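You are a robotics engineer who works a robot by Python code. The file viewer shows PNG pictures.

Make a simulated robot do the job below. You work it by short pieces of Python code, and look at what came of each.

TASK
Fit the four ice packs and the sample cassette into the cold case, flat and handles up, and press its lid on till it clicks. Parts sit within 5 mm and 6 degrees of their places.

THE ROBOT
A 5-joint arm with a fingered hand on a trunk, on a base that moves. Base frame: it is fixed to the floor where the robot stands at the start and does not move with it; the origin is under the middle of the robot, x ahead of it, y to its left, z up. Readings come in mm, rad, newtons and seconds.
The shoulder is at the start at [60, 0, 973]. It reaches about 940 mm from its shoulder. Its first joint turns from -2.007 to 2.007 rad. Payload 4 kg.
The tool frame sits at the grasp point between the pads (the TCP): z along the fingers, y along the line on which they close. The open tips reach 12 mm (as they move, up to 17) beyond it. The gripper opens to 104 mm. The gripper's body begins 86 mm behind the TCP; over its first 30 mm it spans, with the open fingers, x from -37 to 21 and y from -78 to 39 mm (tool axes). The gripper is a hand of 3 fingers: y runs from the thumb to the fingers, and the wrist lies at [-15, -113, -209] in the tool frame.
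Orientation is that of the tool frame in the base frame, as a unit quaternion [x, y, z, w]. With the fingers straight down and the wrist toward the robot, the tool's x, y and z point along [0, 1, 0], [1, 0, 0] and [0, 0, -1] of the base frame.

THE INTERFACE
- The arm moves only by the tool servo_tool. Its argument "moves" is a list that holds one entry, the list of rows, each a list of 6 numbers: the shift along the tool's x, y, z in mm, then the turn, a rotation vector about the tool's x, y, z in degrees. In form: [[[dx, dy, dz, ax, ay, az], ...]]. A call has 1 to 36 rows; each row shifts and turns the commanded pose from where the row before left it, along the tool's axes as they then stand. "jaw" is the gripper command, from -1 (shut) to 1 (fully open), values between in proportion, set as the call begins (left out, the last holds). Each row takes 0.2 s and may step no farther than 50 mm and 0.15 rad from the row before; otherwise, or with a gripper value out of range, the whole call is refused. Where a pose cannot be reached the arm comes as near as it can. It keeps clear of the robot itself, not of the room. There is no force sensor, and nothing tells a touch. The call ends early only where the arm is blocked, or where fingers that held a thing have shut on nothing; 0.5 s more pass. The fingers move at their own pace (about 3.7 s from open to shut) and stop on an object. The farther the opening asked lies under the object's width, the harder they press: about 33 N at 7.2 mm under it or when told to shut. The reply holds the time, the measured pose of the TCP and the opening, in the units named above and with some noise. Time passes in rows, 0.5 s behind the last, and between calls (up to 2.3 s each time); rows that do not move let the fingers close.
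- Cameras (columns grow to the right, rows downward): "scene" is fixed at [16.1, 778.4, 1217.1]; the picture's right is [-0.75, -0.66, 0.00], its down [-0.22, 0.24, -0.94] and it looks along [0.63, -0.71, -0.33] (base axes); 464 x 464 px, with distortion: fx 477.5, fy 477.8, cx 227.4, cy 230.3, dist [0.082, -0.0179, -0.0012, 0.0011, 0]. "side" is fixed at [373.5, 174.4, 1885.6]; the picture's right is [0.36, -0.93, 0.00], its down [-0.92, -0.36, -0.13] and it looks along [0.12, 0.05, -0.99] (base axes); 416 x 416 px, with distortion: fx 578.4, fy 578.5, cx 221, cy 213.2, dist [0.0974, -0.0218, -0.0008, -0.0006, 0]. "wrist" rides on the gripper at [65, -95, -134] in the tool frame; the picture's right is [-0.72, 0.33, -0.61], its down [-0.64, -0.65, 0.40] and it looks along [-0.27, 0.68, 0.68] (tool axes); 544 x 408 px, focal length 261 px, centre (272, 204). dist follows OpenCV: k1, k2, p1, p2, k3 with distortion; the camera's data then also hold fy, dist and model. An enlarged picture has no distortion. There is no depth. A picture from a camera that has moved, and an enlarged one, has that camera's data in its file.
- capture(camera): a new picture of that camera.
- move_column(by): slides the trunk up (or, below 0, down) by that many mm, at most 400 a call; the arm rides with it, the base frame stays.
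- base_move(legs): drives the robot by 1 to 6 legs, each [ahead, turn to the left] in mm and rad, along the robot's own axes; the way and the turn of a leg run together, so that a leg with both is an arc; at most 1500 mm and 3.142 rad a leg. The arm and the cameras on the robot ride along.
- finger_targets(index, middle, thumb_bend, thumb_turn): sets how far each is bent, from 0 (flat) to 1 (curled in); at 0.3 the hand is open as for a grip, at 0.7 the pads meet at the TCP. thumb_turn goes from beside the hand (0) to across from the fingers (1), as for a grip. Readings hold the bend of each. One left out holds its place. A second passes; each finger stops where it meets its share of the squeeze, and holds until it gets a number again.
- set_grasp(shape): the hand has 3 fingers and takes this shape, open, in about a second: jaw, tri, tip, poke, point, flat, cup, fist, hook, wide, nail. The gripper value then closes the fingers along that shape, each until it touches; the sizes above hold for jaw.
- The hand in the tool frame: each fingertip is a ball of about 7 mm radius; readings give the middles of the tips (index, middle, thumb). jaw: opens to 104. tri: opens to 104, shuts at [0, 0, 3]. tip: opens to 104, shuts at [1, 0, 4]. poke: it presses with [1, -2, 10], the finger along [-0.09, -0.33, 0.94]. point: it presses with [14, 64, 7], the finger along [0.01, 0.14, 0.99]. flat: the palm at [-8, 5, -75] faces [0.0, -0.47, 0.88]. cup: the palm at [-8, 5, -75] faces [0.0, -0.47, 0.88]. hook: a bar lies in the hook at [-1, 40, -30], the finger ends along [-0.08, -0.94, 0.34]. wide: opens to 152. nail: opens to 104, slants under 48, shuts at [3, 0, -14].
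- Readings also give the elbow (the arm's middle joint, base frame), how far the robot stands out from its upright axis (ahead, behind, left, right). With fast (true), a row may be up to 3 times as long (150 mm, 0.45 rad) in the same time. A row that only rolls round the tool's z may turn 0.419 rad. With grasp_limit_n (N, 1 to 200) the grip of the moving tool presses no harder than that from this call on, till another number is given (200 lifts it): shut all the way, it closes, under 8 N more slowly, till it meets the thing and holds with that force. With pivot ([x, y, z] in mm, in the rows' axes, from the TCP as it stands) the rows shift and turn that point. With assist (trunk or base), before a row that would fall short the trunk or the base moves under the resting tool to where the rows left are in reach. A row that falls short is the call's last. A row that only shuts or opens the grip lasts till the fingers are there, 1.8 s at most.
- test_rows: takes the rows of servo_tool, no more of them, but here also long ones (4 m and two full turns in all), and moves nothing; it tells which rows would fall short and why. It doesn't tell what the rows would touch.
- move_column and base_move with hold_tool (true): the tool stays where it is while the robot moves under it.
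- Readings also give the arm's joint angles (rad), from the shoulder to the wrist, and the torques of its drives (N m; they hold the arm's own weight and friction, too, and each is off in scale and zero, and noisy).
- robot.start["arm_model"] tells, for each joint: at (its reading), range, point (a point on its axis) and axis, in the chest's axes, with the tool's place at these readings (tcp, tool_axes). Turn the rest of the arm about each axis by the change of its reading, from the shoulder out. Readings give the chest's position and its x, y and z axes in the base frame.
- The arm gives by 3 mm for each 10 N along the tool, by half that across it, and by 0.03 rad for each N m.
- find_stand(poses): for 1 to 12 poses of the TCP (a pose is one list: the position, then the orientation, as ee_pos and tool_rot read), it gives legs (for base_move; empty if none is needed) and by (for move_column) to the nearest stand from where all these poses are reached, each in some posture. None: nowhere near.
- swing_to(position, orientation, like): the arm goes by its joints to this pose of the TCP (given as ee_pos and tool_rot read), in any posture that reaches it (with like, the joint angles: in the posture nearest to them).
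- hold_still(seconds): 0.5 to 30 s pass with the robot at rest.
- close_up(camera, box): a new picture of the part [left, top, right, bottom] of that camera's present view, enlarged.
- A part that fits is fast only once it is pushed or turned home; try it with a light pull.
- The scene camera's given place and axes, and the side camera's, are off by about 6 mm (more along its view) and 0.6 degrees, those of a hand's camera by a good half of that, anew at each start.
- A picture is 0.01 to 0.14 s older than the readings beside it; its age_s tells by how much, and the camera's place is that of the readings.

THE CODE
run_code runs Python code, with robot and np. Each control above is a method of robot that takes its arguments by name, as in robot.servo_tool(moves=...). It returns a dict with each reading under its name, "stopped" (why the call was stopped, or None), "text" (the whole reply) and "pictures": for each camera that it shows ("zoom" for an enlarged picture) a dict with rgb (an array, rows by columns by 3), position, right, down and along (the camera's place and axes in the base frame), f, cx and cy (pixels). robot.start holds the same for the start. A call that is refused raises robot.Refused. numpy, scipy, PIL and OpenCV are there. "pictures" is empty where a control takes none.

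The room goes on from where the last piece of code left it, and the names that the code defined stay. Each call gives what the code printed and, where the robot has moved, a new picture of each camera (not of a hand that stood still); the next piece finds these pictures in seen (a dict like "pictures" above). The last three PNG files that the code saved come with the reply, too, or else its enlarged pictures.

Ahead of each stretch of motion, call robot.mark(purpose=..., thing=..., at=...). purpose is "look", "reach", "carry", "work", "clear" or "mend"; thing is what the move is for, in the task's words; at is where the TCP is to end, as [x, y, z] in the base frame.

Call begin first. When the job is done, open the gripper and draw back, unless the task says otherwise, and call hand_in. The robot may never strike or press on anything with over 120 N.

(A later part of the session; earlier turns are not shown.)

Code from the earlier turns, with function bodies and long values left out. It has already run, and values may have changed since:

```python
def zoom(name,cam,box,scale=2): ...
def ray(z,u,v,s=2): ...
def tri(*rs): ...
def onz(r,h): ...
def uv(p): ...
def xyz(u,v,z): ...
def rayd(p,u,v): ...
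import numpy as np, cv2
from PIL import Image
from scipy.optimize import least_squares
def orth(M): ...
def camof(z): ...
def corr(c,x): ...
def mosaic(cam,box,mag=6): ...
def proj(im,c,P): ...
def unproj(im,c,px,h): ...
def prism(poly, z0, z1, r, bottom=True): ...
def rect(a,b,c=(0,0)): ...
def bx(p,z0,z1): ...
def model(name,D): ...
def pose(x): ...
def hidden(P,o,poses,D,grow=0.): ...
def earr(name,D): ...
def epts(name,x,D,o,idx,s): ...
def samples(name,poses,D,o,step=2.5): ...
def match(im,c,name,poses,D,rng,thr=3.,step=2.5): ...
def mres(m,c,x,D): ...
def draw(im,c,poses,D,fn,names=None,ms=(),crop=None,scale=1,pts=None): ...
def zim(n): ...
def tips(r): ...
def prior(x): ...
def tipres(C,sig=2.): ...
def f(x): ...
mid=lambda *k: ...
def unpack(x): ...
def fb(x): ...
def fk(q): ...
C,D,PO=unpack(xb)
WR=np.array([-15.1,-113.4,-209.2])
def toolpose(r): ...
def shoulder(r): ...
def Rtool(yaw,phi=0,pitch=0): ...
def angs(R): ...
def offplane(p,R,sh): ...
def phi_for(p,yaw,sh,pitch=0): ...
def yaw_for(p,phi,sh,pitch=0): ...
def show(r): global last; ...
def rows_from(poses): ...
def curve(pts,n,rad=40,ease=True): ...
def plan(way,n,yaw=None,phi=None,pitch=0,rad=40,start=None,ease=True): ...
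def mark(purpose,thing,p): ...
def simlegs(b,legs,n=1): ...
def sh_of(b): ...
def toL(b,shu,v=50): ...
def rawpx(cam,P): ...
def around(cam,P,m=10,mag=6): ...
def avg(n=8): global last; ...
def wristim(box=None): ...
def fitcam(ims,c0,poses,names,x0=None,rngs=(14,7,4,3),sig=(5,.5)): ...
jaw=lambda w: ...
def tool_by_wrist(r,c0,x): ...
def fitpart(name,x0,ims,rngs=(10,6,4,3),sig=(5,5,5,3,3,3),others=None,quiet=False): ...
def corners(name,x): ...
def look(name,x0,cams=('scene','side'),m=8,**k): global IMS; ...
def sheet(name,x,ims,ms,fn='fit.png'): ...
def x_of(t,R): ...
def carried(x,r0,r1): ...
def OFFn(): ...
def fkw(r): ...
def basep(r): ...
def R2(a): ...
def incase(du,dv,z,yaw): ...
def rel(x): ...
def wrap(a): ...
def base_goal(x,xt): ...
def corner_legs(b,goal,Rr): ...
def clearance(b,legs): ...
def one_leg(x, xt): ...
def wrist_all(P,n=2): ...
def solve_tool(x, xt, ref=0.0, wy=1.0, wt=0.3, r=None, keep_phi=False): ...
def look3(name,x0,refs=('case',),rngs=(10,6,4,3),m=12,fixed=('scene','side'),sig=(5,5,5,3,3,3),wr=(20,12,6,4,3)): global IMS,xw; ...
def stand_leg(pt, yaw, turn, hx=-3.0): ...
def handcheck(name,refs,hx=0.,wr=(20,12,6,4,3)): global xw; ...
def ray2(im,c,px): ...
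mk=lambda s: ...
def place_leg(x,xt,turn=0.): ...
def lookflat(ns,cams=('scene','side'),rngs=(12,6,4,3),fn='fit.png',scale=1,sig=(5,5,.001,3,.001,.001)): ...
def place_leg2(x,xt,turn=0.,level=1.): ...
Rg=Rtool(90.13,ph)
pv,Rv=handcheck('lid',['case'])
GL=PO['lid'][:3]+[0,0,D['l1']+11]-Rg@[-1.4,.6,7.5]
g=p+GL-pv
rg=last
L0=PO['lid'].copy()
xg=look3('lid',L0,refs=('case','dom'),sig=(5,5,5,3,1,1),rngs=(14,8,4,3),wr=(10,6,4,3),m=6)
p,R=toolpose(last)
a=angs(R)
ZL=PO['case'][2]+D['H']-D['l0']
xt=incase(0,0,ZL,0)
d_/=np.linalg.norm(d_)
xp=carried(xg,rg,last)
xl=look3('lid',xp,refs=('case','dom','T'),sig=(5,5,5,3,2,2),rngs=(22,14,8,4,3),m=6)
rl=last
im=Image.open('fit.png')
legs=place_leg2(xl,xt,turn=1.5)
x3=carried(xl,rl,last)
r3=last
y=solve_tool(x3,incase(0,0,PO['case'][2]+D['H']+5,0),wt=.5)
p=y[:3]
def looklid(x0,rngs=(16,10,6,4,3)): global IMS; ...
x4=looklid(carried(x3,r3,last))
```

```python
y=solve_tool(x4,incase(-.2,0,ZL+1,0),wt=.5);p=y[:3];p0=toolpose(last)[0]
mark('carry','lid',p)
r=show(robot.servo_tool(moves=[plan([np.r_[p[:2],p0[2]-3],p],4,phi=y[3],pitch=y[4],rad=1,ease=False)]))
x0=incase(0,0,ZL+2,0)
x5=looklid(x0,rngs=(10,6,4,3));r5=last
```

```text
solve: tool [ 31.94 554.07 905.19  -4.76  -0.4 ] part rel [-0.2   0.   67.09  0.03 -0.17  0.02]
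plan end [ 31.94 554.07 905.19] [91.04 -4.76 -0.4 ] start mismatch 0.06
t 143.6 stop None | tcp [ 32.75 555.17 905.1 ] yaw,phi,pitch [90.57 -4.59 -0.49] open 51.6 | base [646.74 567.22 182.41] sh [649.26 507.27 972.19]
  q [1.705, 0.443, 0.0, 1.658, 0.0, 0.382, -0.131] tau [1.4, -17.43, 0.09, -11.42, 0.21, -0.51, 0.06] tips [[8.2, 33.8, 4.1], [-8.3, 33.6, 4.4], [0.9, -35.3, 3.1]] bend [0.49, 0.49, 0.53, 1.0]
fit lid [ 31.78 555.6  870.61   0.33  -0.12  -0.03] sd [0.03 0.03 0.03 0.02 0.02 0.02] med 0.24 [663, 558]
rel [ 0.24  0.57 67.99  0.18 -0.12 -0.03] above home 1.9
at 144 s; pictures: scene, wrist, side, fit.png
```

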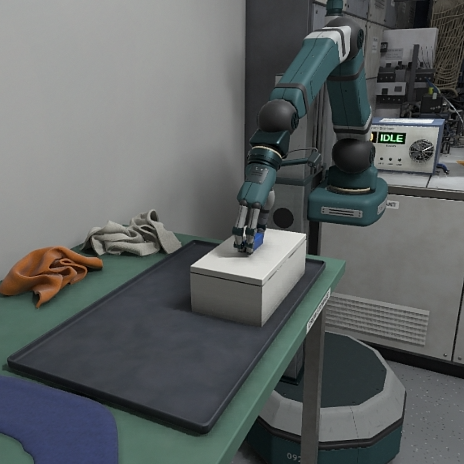

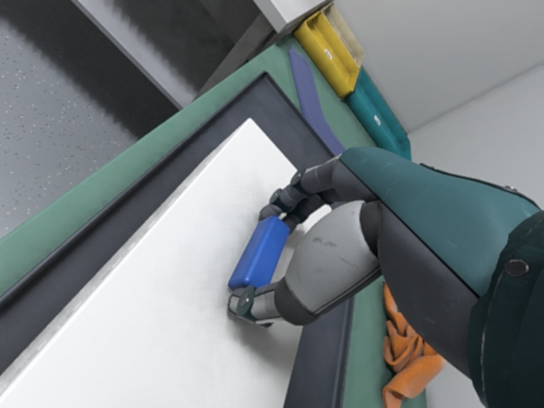

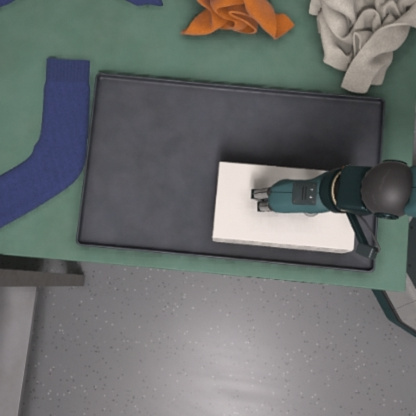

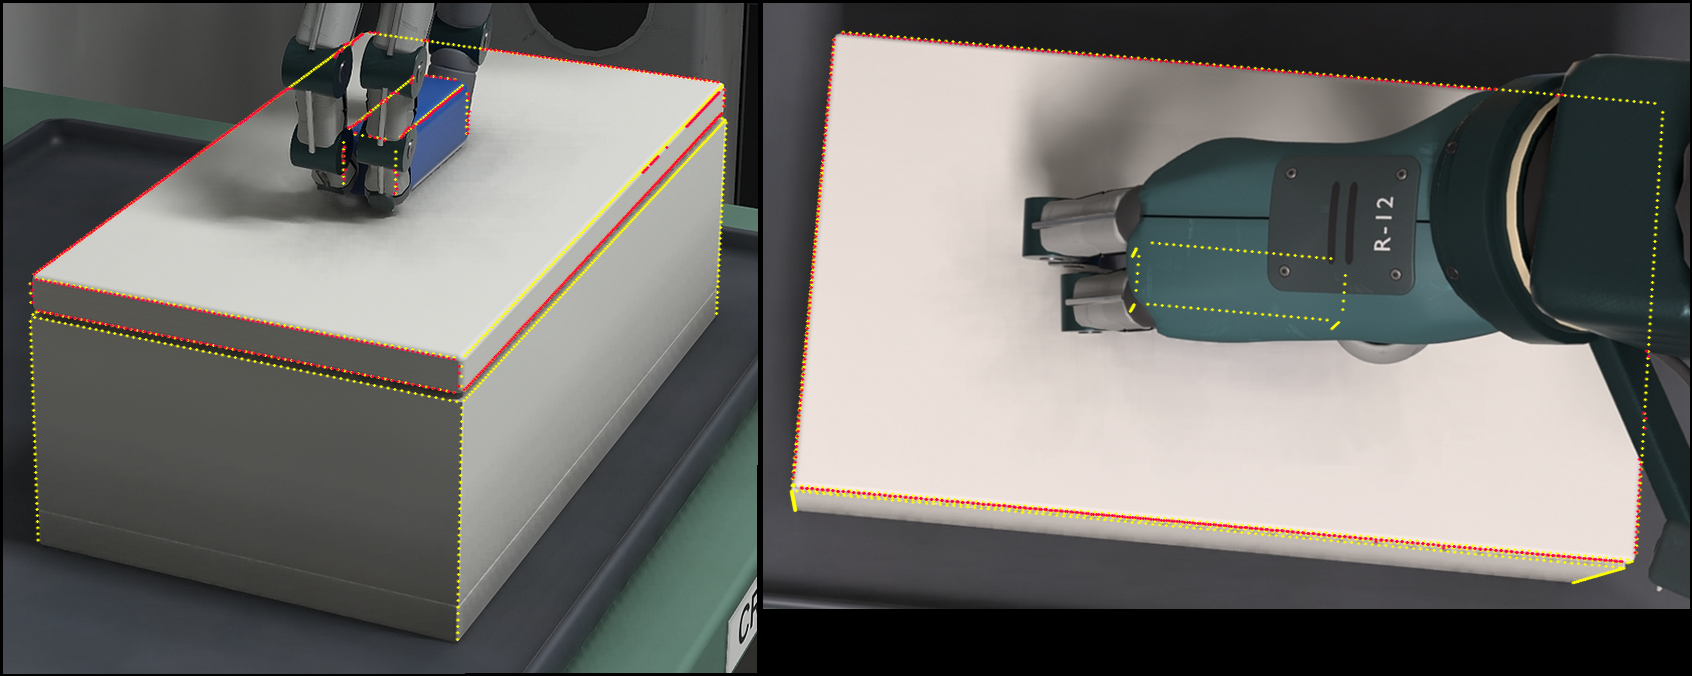

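```python
def force(r): t=r['joint torques'];return round((t[1]+18.8)/.615,1),round((t[3]+11.8)/.44,1),round((t[5]+.68)/.113,1)
p,R=toolpose(last);a=angs(R)
mark('work','lid',p+[0,0,-3])
r=show(robot.servo_tool(moves=[plan([p+[-.1,-.4,-7.5]],4,phi=a[1],pitch=a[2],ease=False)]));print('force',force(r))
x6=looklid(incase(0,0,ZL+.8,0),rngs=(8,5,4,3))
```

```text
plan end [ 32.65 554.77 897.6 ] [90.63 -4.59 -0.49] start mismatch 0.02
t 144.7 stop None | tcp [ 33.45 555.8  904.4 ] yaw,phi,pitch [90.58 -4.51 -0.74] open 51.9 | base [649.01 567.51 182.41] sh [651.52 507.56 972.89]
  q [1.705, 0.449, 0.0, 1.658, 0.0, 0.374, -0.129] tau [0.92, -10.18, -0.14, -6.22, 0.23, 0.09, 0.03] tips [[8.2, 33.8, 4.1], [-8.3, 33.6, 4.4], [0.9, -35.3, 3.1]] bend [0.49, 0.5, 0.53, 1.0]
force (14.0, 12.7, 6.8)
fit lid [ 31.15 555.6  870.25   0.42  -0.13  -0.03] sd [0.03 0.03 0.03 0.02 0.02 0.01] med 0.25 [656, 560]
rel [-0.39  0.58 67.63  0.27 -0.13 -0.03] above home 1.54
at 145 s; pictures: scene, wrist, side, fit.png
```

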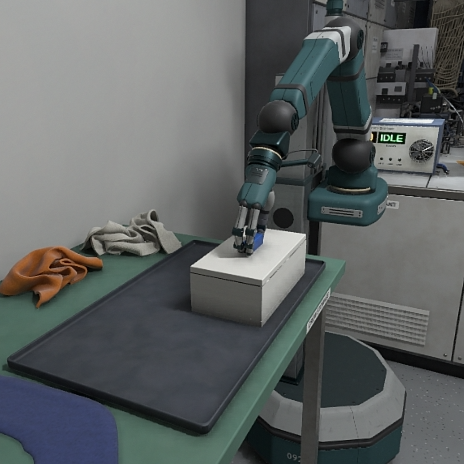

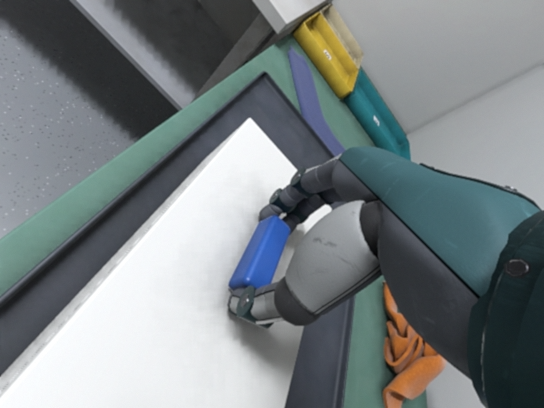

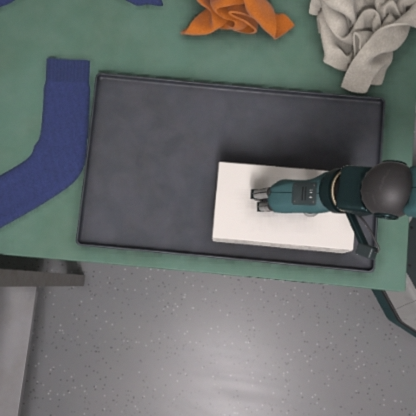

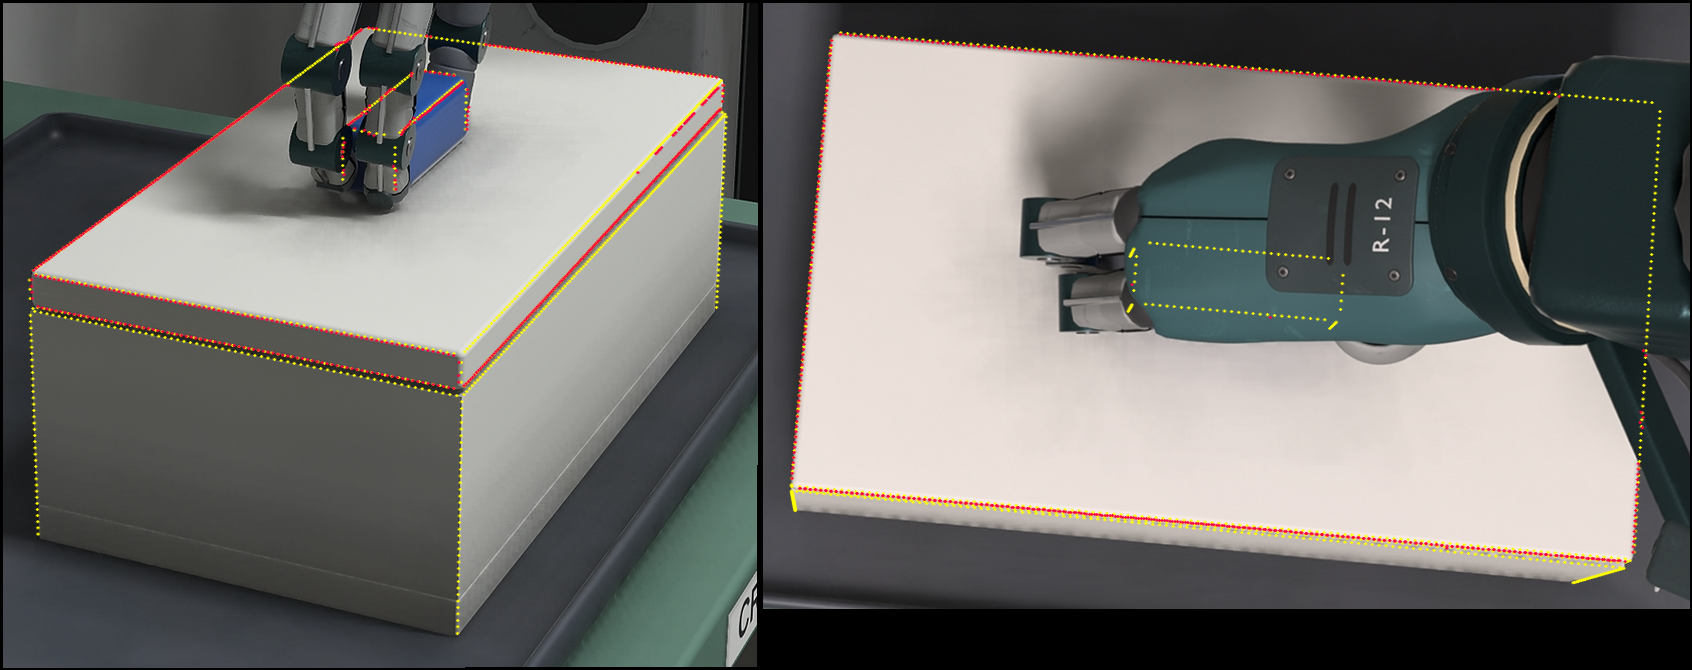

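```python
p,R=toolpose(last);a=angs(R)
mark('work','lid',p+[0,0,-2])
r=show(robot.servo_tool(moves=[plan([p+[.3,-.2,-8]],4,phi=a[1],pitch=a[2],ease=False)]));print('force',force(r))
x7=looklid(incase(0,0,ZL+.6,0),rngs=(8,5,4,3))
```

```text
plan end [ 33.75 555.6  896.4 ] [90.44 -4.51 -0.74] start mismatch -0.16
t 145.6 stop None | tcp [ 32.09 555.04 902.5 ] yaw,phi,pitch [90.6  -4.56 -1.08] open 52.6 | base [649.54 567.57 182.4 ] sh [652.05 507.62 972.99]
  q [1.705, 0.45, 0.0, 1.665, 0.0, 0.361, -0.129] tau [1.31, -1.93, 0.06, 1.09, 0.21, 1.35, -0.07] tips [[7.7, 34.1, 4.2], [-8.3, 33.6, 4.4], [0.9, -35.3, 3.1]] bend [0.49, 0.5, 0.51, 1.0]
force (27.4, 29.3, 18.0)
fit lid [ 31.39 555.76 869.01   0.34  -0.06  -0.27] sd [0.03 0.03 0.03 0.02 0.03 0.02] med 0.33 [674, 398]
rel [-0.16  0.74 66.39  0.19 -0.06 -0.27] above home 0.3
at 146 s; pictures: scene, wrist, side, fit.png
```

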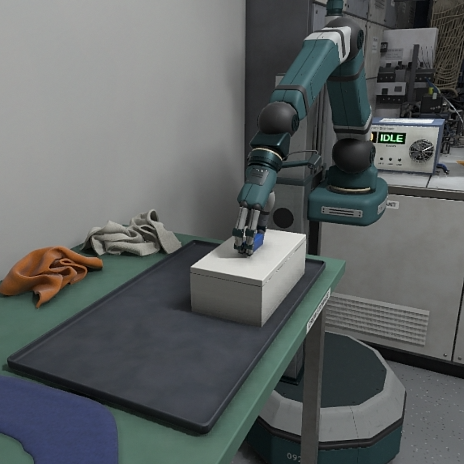

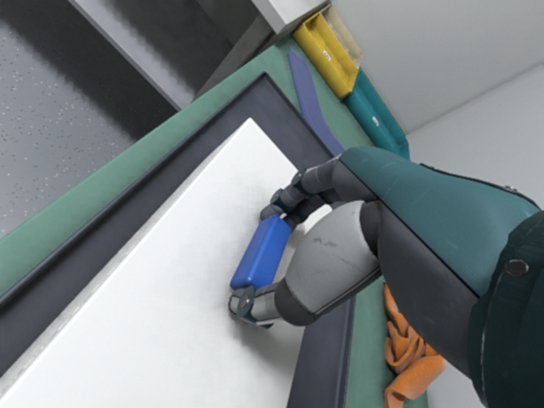

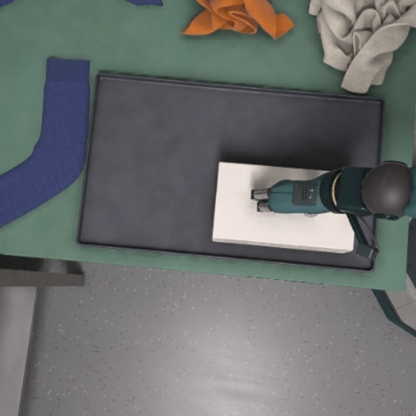

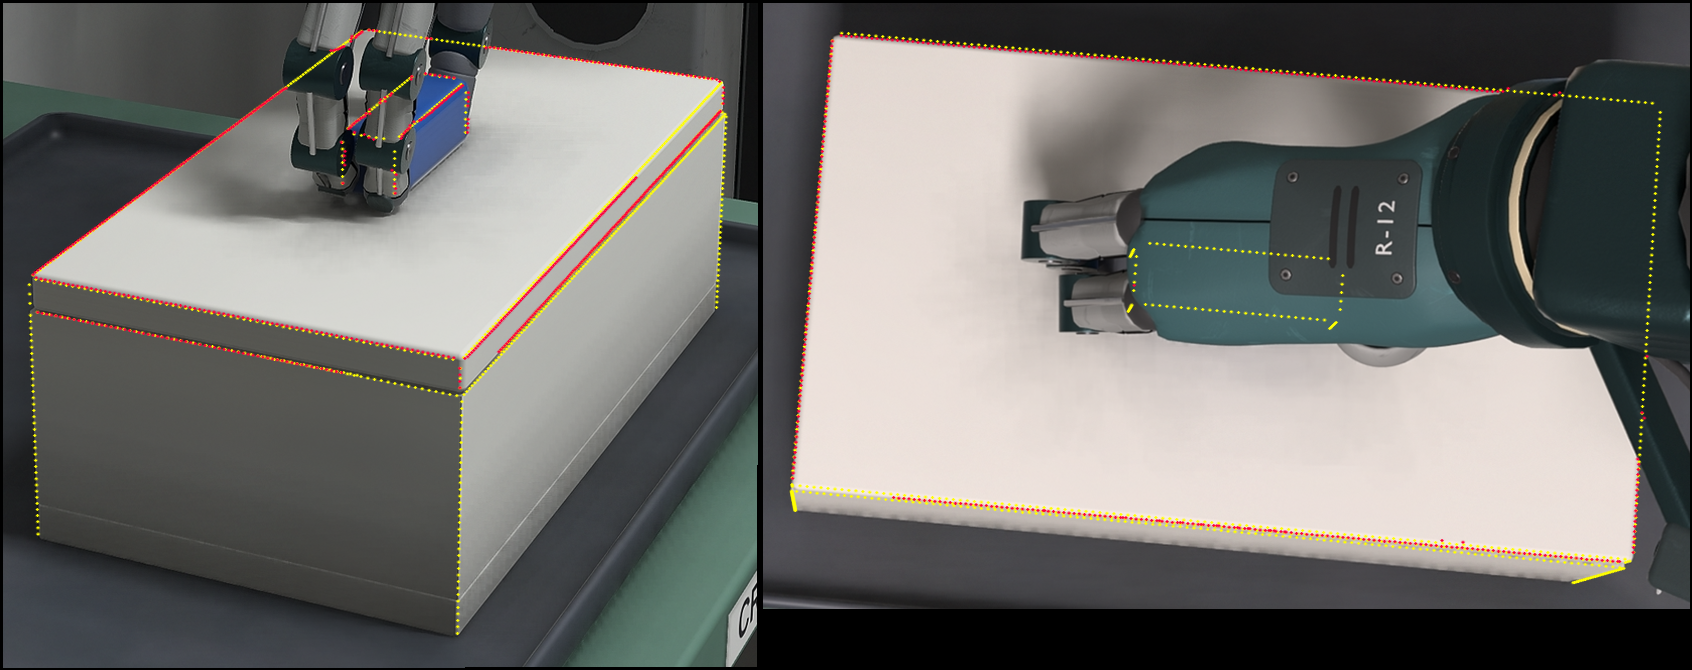

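```python
im=IMS[0][0];SEAM=[im]
Image.fromarray(cv2.resize((255*(im['rgb'][20:460]/255.)**.7).astype(np.uint8),None,fx=2,fy=2,interpolation=cv2.INTER_CUBIC)).save('m1.png')
def lidtop(x0,ims):
    # top outline and handle only: the seam's edges are ambiguous once shut
    x=np.array(x0,float)
    for rng in(6,4,3):
        po=dict(PO);po['lid']=x;ms=[]
        for im,c_ in ims:
            m=match(im,c_,'lid',po,D,rng,step=1.5);A,B=earr('lid',D)[:2];k=(np.maximum(A[m['idx'],2],B[m['idx'],2])>D['l0']+1)&(m['w']>.25)
            ms.append(({a:(b[k] if isinstance(b,np.ndarray) else b) for a,b in m.items()},c_))
        s=least_squares(lambda x:np.concatenate([(x-x0)/3]+[mres(m,c_,x,D) for m,c_ in ms]),x,loss='soft_l1',f_scale=.7);x=s.x
    print('lid rel',rel(x),'above home',round(x[2]-ZL,2),'sd',np.sqrt(np.diag(np.linalg.inv(s.jac.T@s.jac))),np.median(abs(s.fun)).round(2));return x
x7=lidtop(incase(0,0,ZL+.3,0),IMS)
```

```text
lid rel [-0.2  -0.01 66.98  0.3   0.04  0.  ] above home 0.89 sd [0.03 0.03 0.06 0.02 0.06 0.03] 0.11
at 146 s; pictures: m1.png
```

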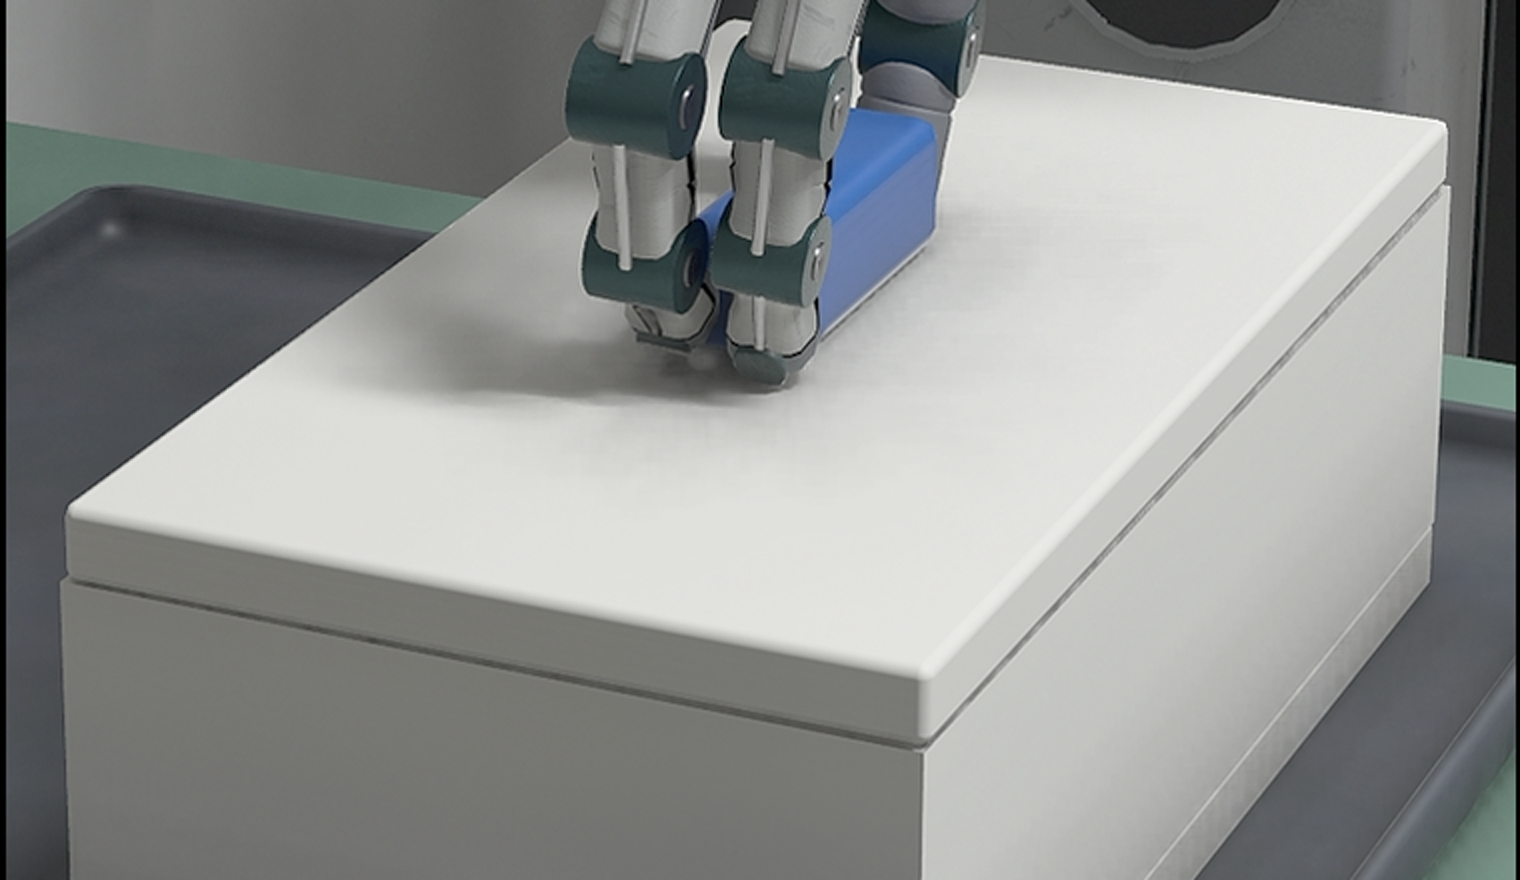

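```python
p,R=toolpose(last);a=angs(R)
mark('work','lid',p+[0,0,-1])
r=show(robot.servo_tool(moves=[plan([p+[0,0,-8]],4,phi=a[1],pitch=a[2],ease=False)]));print('force',force(r))
def lidlook(x0):
    global IMS
    P_=np.r_[corners('lid',incase(0,0,ZL+1,0)),corners('case',PO['case'])];IMS=[(around(k,P_,5),C[k]) for k in('scene','side')]
    x=lidtop(x0,IMS);im=IMS[0][0];SEAM.append(im)
    Image.fromarray(cv2.resize((255*(im['rgb'][20:]/255.)**.7).astype(np.uint8),None,fx=1.7,fy=1.7,interpolation=cv2.INTER_CUBIC)).save('m1.png');return x
x8=lidlook(x7-[0,0,.4,0,0,0])
```

```text
plan end [ 32.09 555.04 894.5 ] [90.54 -4.56 -1.08] start mismatch -0.06
t 146.6 stop None | tcp [ 31.72 554.84 902.  ] yaw,phi,pitch [90.7  -4.62 -0.72] open 52.7 | base [650.79 567.94 182.41] sh [653.31 507.99 972.99]
  q [1.703, 0.457, 0.0, 1.656, 0.0, 0.367, -0.127] tau [1.59, 7.63, -0.06, 8.27, 0.19, 2.22, -0.15] tips [[7.7, 34.1, 4.2], [-7.9, 34.6, 2.6], [-1.5, -36.2, 2.4]] bend [0.5, 0.5, 0.5, 1.0]
force (43.0, 45.6, 25.7)
lid rel [-0.2  -0.01 66.95  0.3   0.04  0.01] above home 0.86 sd [0.03 0.03 0.06 0.02 0.06 0.03] 0.11
at 147 s; pictures: scene, wrist, side, m1.png
```

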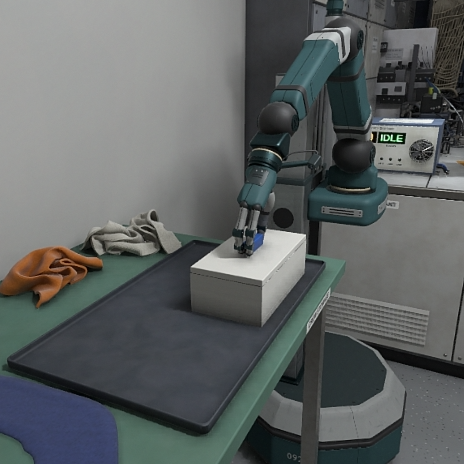

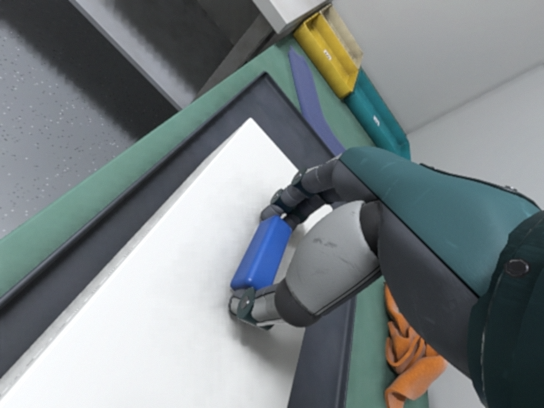

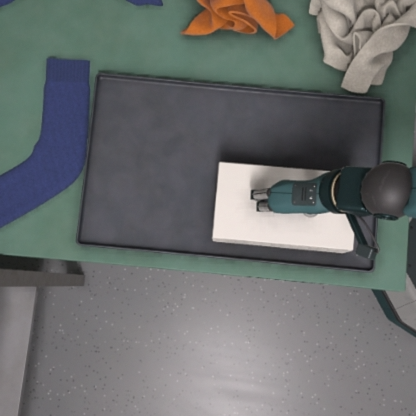

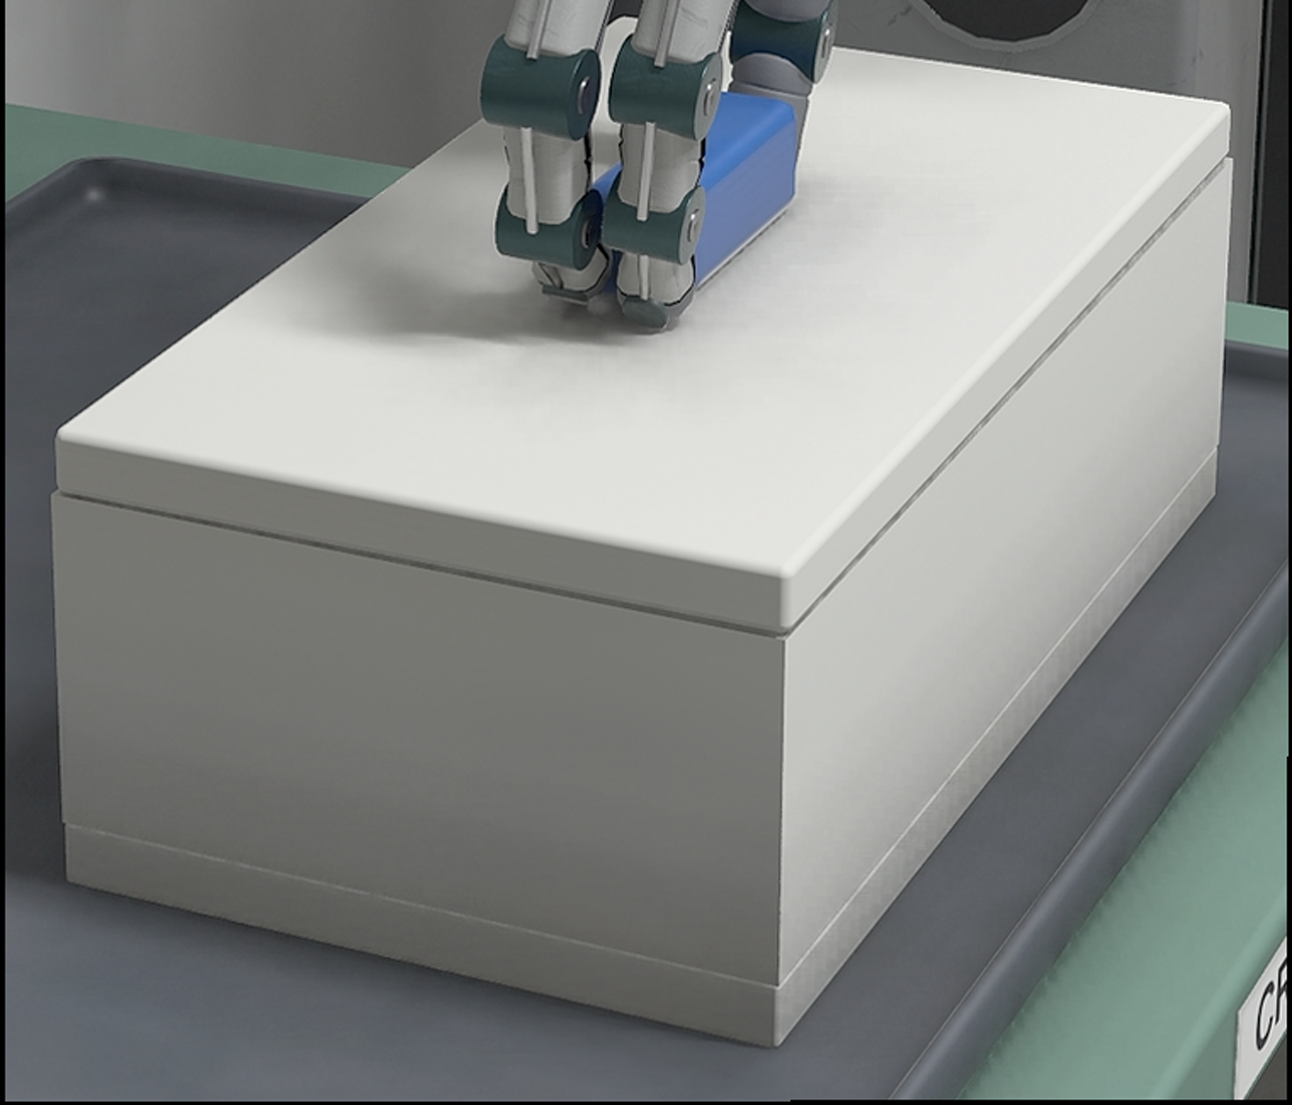

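```python
p,R=toolpose(last);a=angs(R)
mark('work','lid',p+[0,0,2])
r=show(robot.servo_tool(moves=[plan([p+[0,0,25.3]],5,phi=a[1],pitch=a[2])]));print('force',force(r))
x9=lidlook(x8+[0,0,.5,0,0,0])
PO['lid']=x9;xc_,_=fitpart('case',PO['case'],IMS,rngs=(8,5,3),sig=(3,3,3,1,.3,.3));print(PO['case'])
a0,a1=SEAM[-2]['rgb'].astype('f4').mean(2),SEAM[-1]['rgb'].astype('f4').mean(2)
for n,(l,t,r_,b) in {'case foot':(400,590,520,660),'lid corner':(410,330,510,385),'lid far':(670,50,750,105)}.items():
    print(n,np.round(cv2.phaseCorrelate(a0[t:b,l:r_].copy(),a1[t:b,l:r_].copy(),cv2.createHanningWindow((r_-l,b-t),cv2.CV_32F))[0],2))
```

```text
plan end [ 31.72 554.84 927.3 ] [90.74 -4.62 -0.72] start mismatch 0.05
t 147.8 stop None | tcp [ 32.38 554.23 905.1 ] yaw,phi,pitch [90.68 -4.55 -0.26] open 52.5 | base [647.55 567.51 182.39] sh [650.05 507.56 972.  ]
  q [1.705, 0.445, 0.0, 1.658, 0.0, 0.382, -0.131] tau [0.52, -19.53, -0.22, -11.04, 0.23, -0.29, 0.07] tips [[7.7, 34.1, 4.2], [-8.4, 33.9, 3.3], [-0.2, -35.4, 3.2]] bend [0.49, 0.49, 0.53, 1.0]
force (-1.2, 1.7, 3.5)
lid rel [-0.19  0.02 67.01  0.31  0.04  0.  ] above home 0.92 sd [0.03 0.03 0.06 0.02 0.06 0.03] 0.11
fit case [ 31.2  555.06 802.9    0.23  -0.01  -0.04] sd [0.28 0.13 0.16 0.02 0.05 0.05] med 0.06 [394, 42]
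[ 31.54 555.02 802.62   0.15]
case foot [ 0.01 -0.11]
lid corner [-0.38  0.04]
lid far [ 0.23 -0.25]
at 148 s; pictures: scene, wrist, side, m1.png
```

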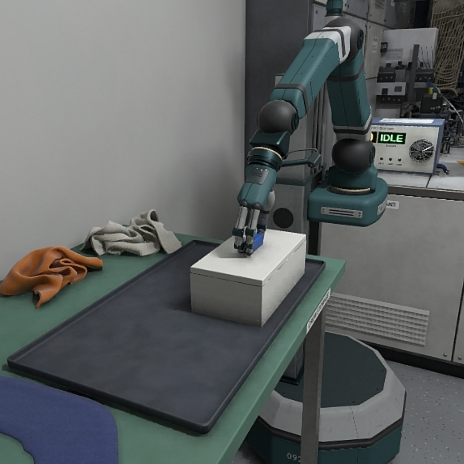

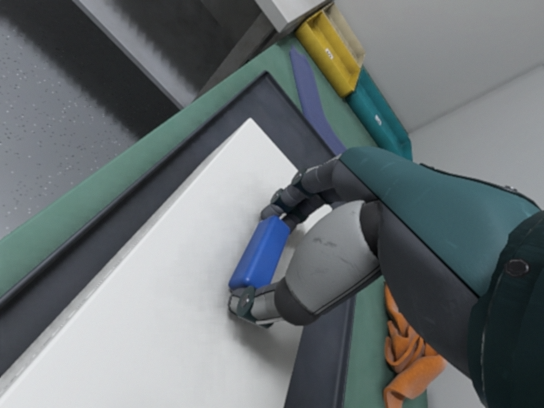

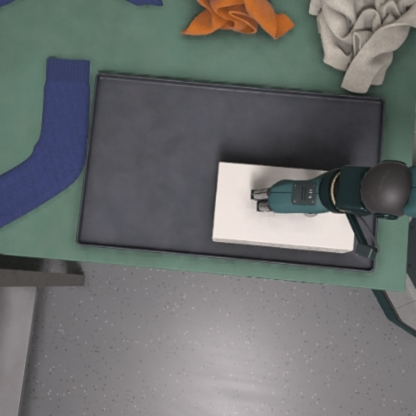

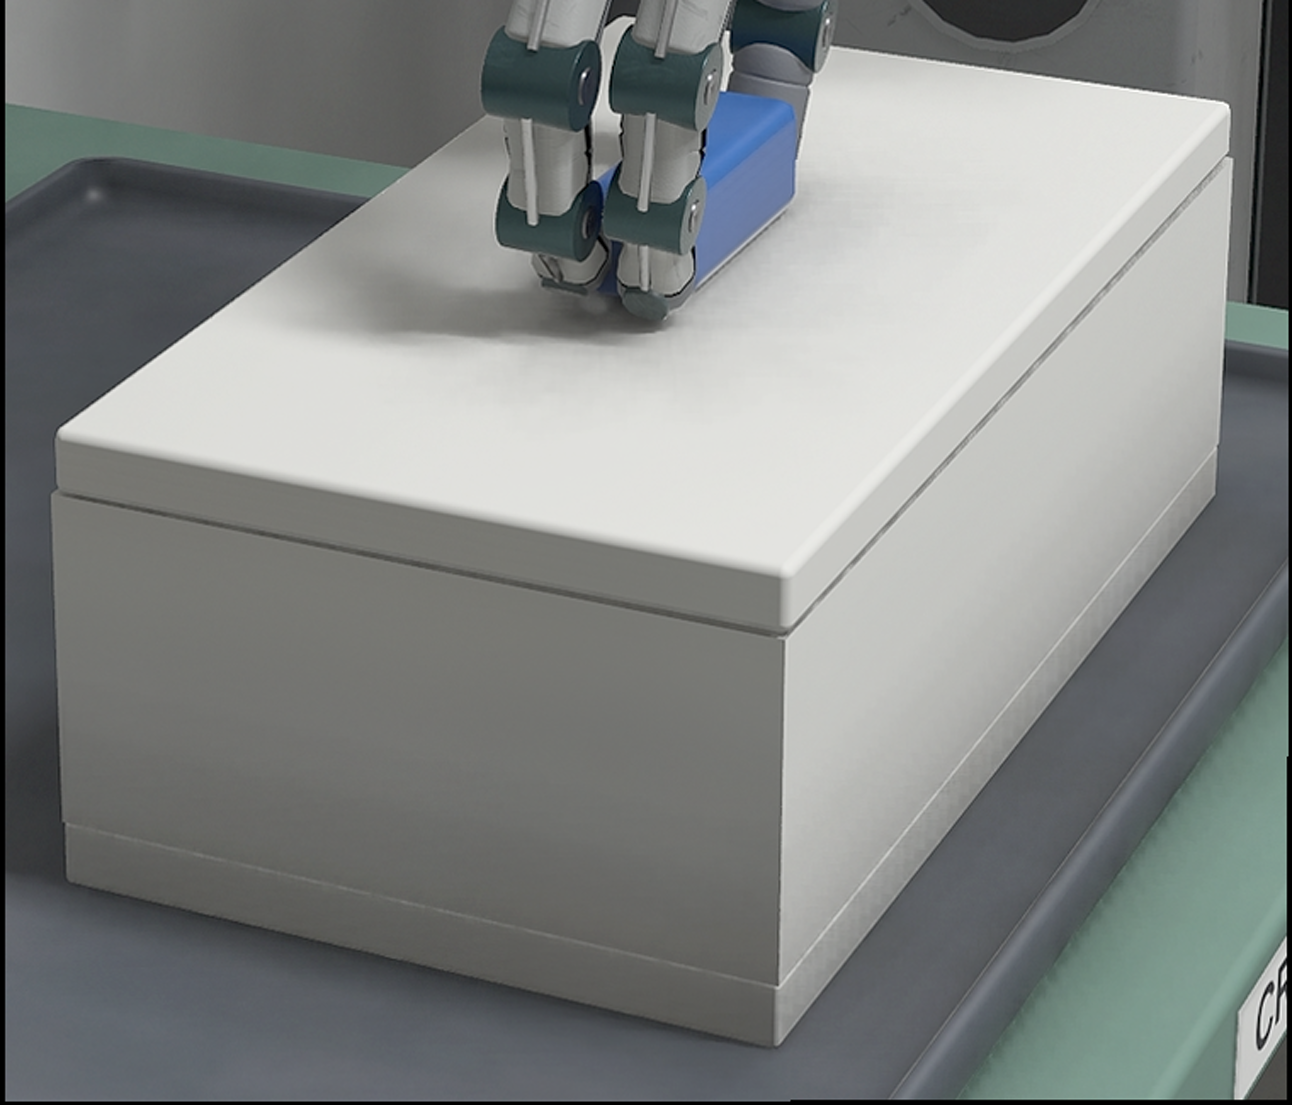

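```python
p,R=toolpose(last);a=angs(R)
mark('work','lid',p+[0,0,1])
r=show(robot.servo_tool(moves=[plan([p+[0,0,3.5]],2,phi=a[1],pitch=a[2],ease=False)]));print('force',force(r))
x10=lidlook(x9+[0,0,.5,0,0,0])
a0,a1=SEAM[-2]['rgb'].astype('f4').mean(2),SEAM[-1]['rgb'].astype('f4').mean(2)
for n,(l,t,r_,b) in {'case foot':(400,590,520,660),'lid corner':(410,330,510,385),'lid far':(670,50,750,105)}.items():
    print(n,np.round(cv2.phaseCorrelate(a0[t:b,l:r_].copy(),a1[t:b,l:r_].copy(),cv2.createHanningWindow((r_-l,b-t),cv2.CV_32F))[0],2))
```

```text
plan end [ 32.38 554.23 908.6 ] [90.7  -4.55 -0.26] start mismatch 0.02
t 148.7 stop None | tcp [ 32.42 553.29 909.4 ] yaw,phi,pitch [90.68 -4.46 -0.39] open 51.7 | base [647.65 567.48 182.41] sh [650.16 507.54 972.4 ]
  q [1.703, 0.44, 0.0, 1.655, 0.0, 0.393, -0.129] tau [0.5, -17.85, 0.11, -12.01, 0.26, -0.66, 0.13] tips [[7.7, 34.1, 4.2], [-8.4, 33.9, 3.3], [-0.2, -35.4, 3.2]] bend [0.49, 0.49, 0.53, 1.0]
force (1.5, -0.5, 0.2)
lid rel [ 0.01 -1.05 70.46  0.3   0.26  0.23] above home 4.38 sd [0.03 0.05 0.15 0.03 0.13 0.04] 0.15
case foot [-0.05 -0.07]
lid corner [2.36 9.53]
lid far [  5.23 -16.65]
at 149 s; pictures: scene, wrist, side, m1.png
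```

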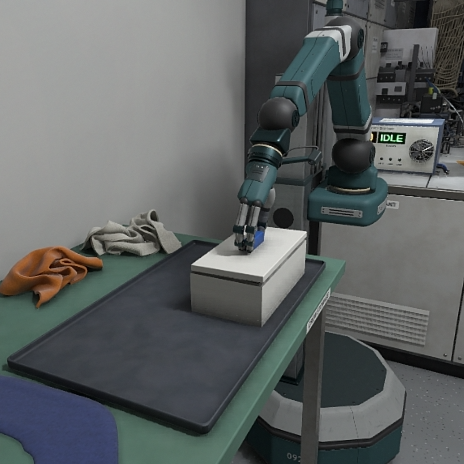

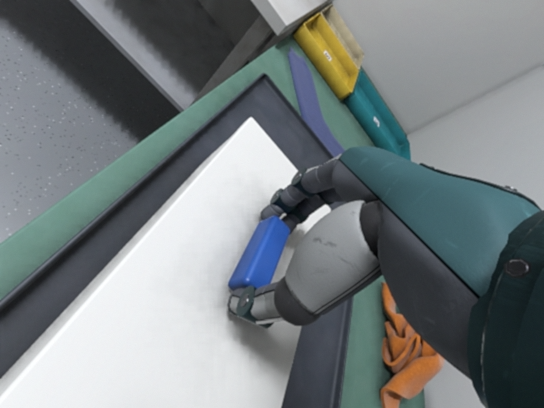

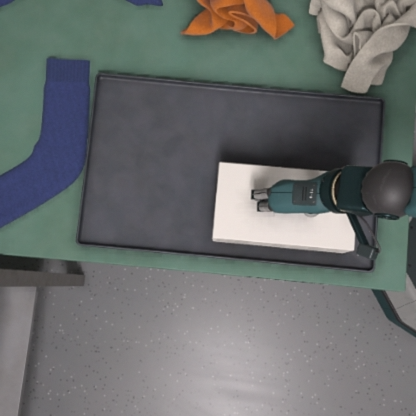

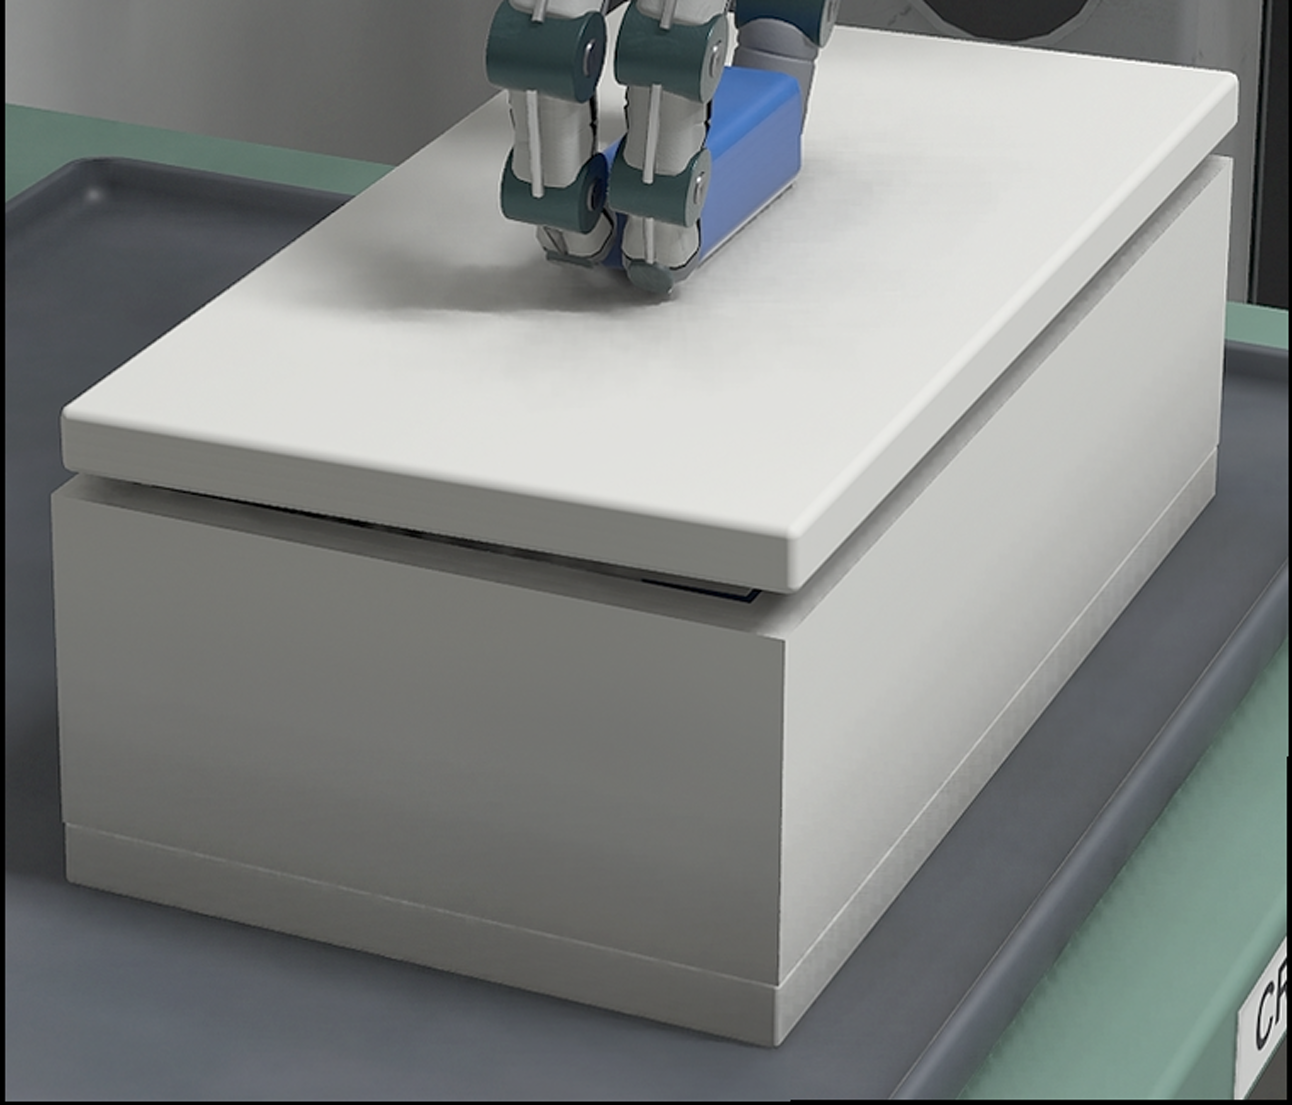

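```python
x11,_=fitpart('lid',incase(0,-1,ZL+5.5,.3),IMS,rngs=(14,8,5,3),sig=(5,5,5,3,2,2));x11=lidtop(x11,IMS);r11=last
PO['lid']=x11;xc_,_=fitpart('case',PO['case'],IMS,rngs=(8,5,3),sig=(3,3,.001,1,.001,.001));print(PO['case'])
y=solve_tool(x11,incase(0,0,ZL+26,0),wt=.6);p=y[:3];p0=toolpose(last)[0]
mark('mend','lid',p)
r=show(robot.servo_tool(moves=[plan([p0+[0,0,6],p],4,phi=y[3],pitch=y[4],rad=2)]))
x12=looklid(carried(x11,r11,last));r12=last;x12=lidtop(x12,IMS);PO['lid']=x12
xc_,_=fitpart('case',PO['case'],IMS,rngs=(8,5,3),sig=(3,3,.001,1,.001,.001))
```

```text
fit lid [ 31.6  553.93 874.62   0.38  -1.36   0.09] sd [0.03 0.04 0.03 0.02 0.02 0.02] med 0.26 [690, 557]
lid rel [ 0.01 -1.55 72.27  0.25 -1.26  0.13] above home 6.19 sd [0.03 0.03 0.06 0.02 0.06 0.03] 0.1
fit case [ 31.6  555.26 802.62   0.22  -0.    -0.  ] sd [0.08 0.04 0.   0.02 0.   0.  ] med 0.05 [398]
[ 31.54 555.02 802.62   0.15]
solve: tool [ 32.38 554.76 929.22  -4.58  -0.36] part rel [ 0.    0.   92.09  0.28 -1.14  0.1 ]
plan end [ 32.38 554.76 929.22] [90.67 -4.58 -0.36] start mismatch -0.05
t 149.7 stop None | tcp [ 31.26 555.8  929.8 ] yaw,phi,pitch [90.68 -4.57 -0.38] open 51.7 | base [647.96 567.5  182.4 ] sh [650.47 507.55 972.4 ]
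  q [1.705, 0.421, 0.0, 1.625, 0.0, 0.44, -0.131] tau [0.85, -17.45, -0.14, -12.18, 0.21, -0.62, 0.1] tips [[7.7, 34.1, 4.2], [-8.4, 33.9, 3.3], [-0.2, -35.4, 3.2]] bend [0.49, 0.49, 0.53, 1.0]
fit lid [ 31.01 555.42 893.87   0.37  -1.26   0.05] sd [0.03 0.03 0.03 0.02 0.02 0.01] med 0.25 [792, 541]
rel [-0.53  0.4  91.25  0.22 -1.26  0.05] above home 25.16
lid rel [-0.5   0.18 91.33  0.17 -1.09  0.06] above home 25.25 sd [0.03 0.03 0.06 0.02 0.06 0.03] 0.14
fit case [ 31.48 555.22 802.62   0.21  -0.     0.  ] sd [0.08 0.04 0.   0.02 0.   0.  ] med 0.08 [433, 143]
at 150 s; pictures: scene, wrist, side, fit.png
```

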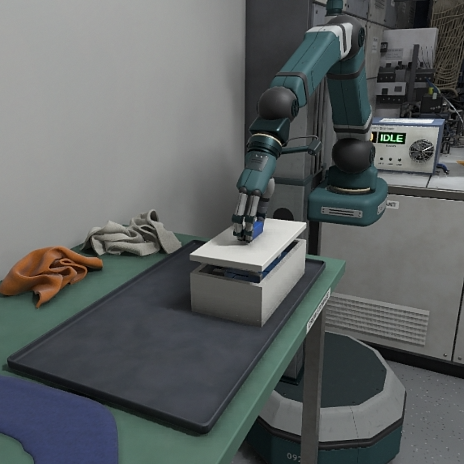

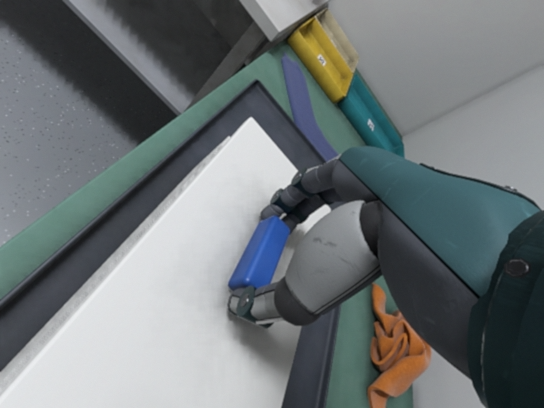

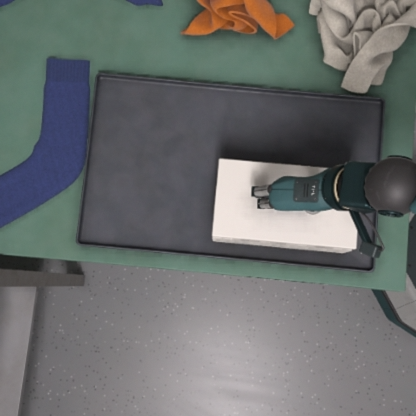

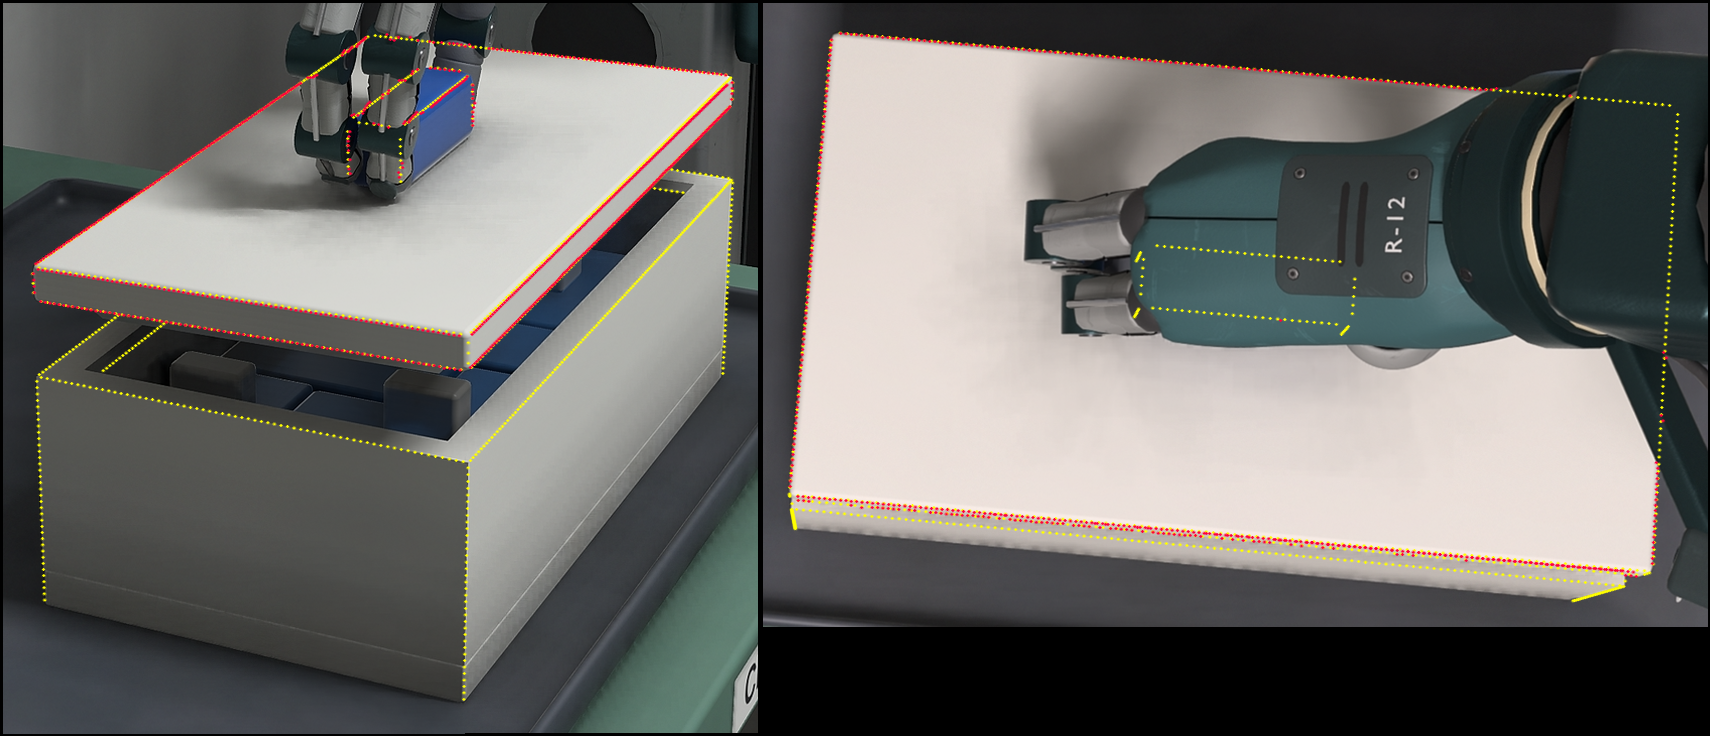

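```python
PO['case']=np.array([31.52,555.15,802.62,.2])
p,R=toolpose(last);a=angs(R);g=p+(incase(0,-.2,ZL+1.6,0)[:3]-x12[:3])
mark('mend','lid',g)
r=show(robot.servo_tool(moves=[plan([np.r_[g[:2],p[2]-10],g],5,phi=a[1],pitch=a[2],rad=2)]));print('force',force(r))
x13=lidlook(incase(0,0,ZL+2.4,0))
```

```text
plan end [ 31.74 555.55 906.15] [90.59 -4.57 -0.38] start mismatch -0.11
t 151.0 stop None | tcp [ 32.38 554.23 907.1 ] yaw,phi,pitch [90.68 -4.57 -0.38] open 51.7 | base [647.84 567.43 182.41] sh [650.36 507.48 972.4 ]
  q [1.705, 0.443, 0.0, 1.658, 0.0, 0.384, -0.131] tau [0.98, -17.86, 0.19, -11.25, 0.23, -0.66, 0.06] tips [[7.7, 34.1, 4.2], [-8.4, 33.9, 3.3], [-0.2, -35.4, 3.2]] bend [0.49, 0.49, 0.53, 1.0]
force (1.5, 1.3, 0.2)
lid rel [ 0.12  0.16 68.62  0.1  -0.2   0.14] above home 2.54 sd [0.03 0.03 0.06 0.02 0.06 0.03] 0.12
at 151 s; pictures: scene, wrist, side, m1.png
```

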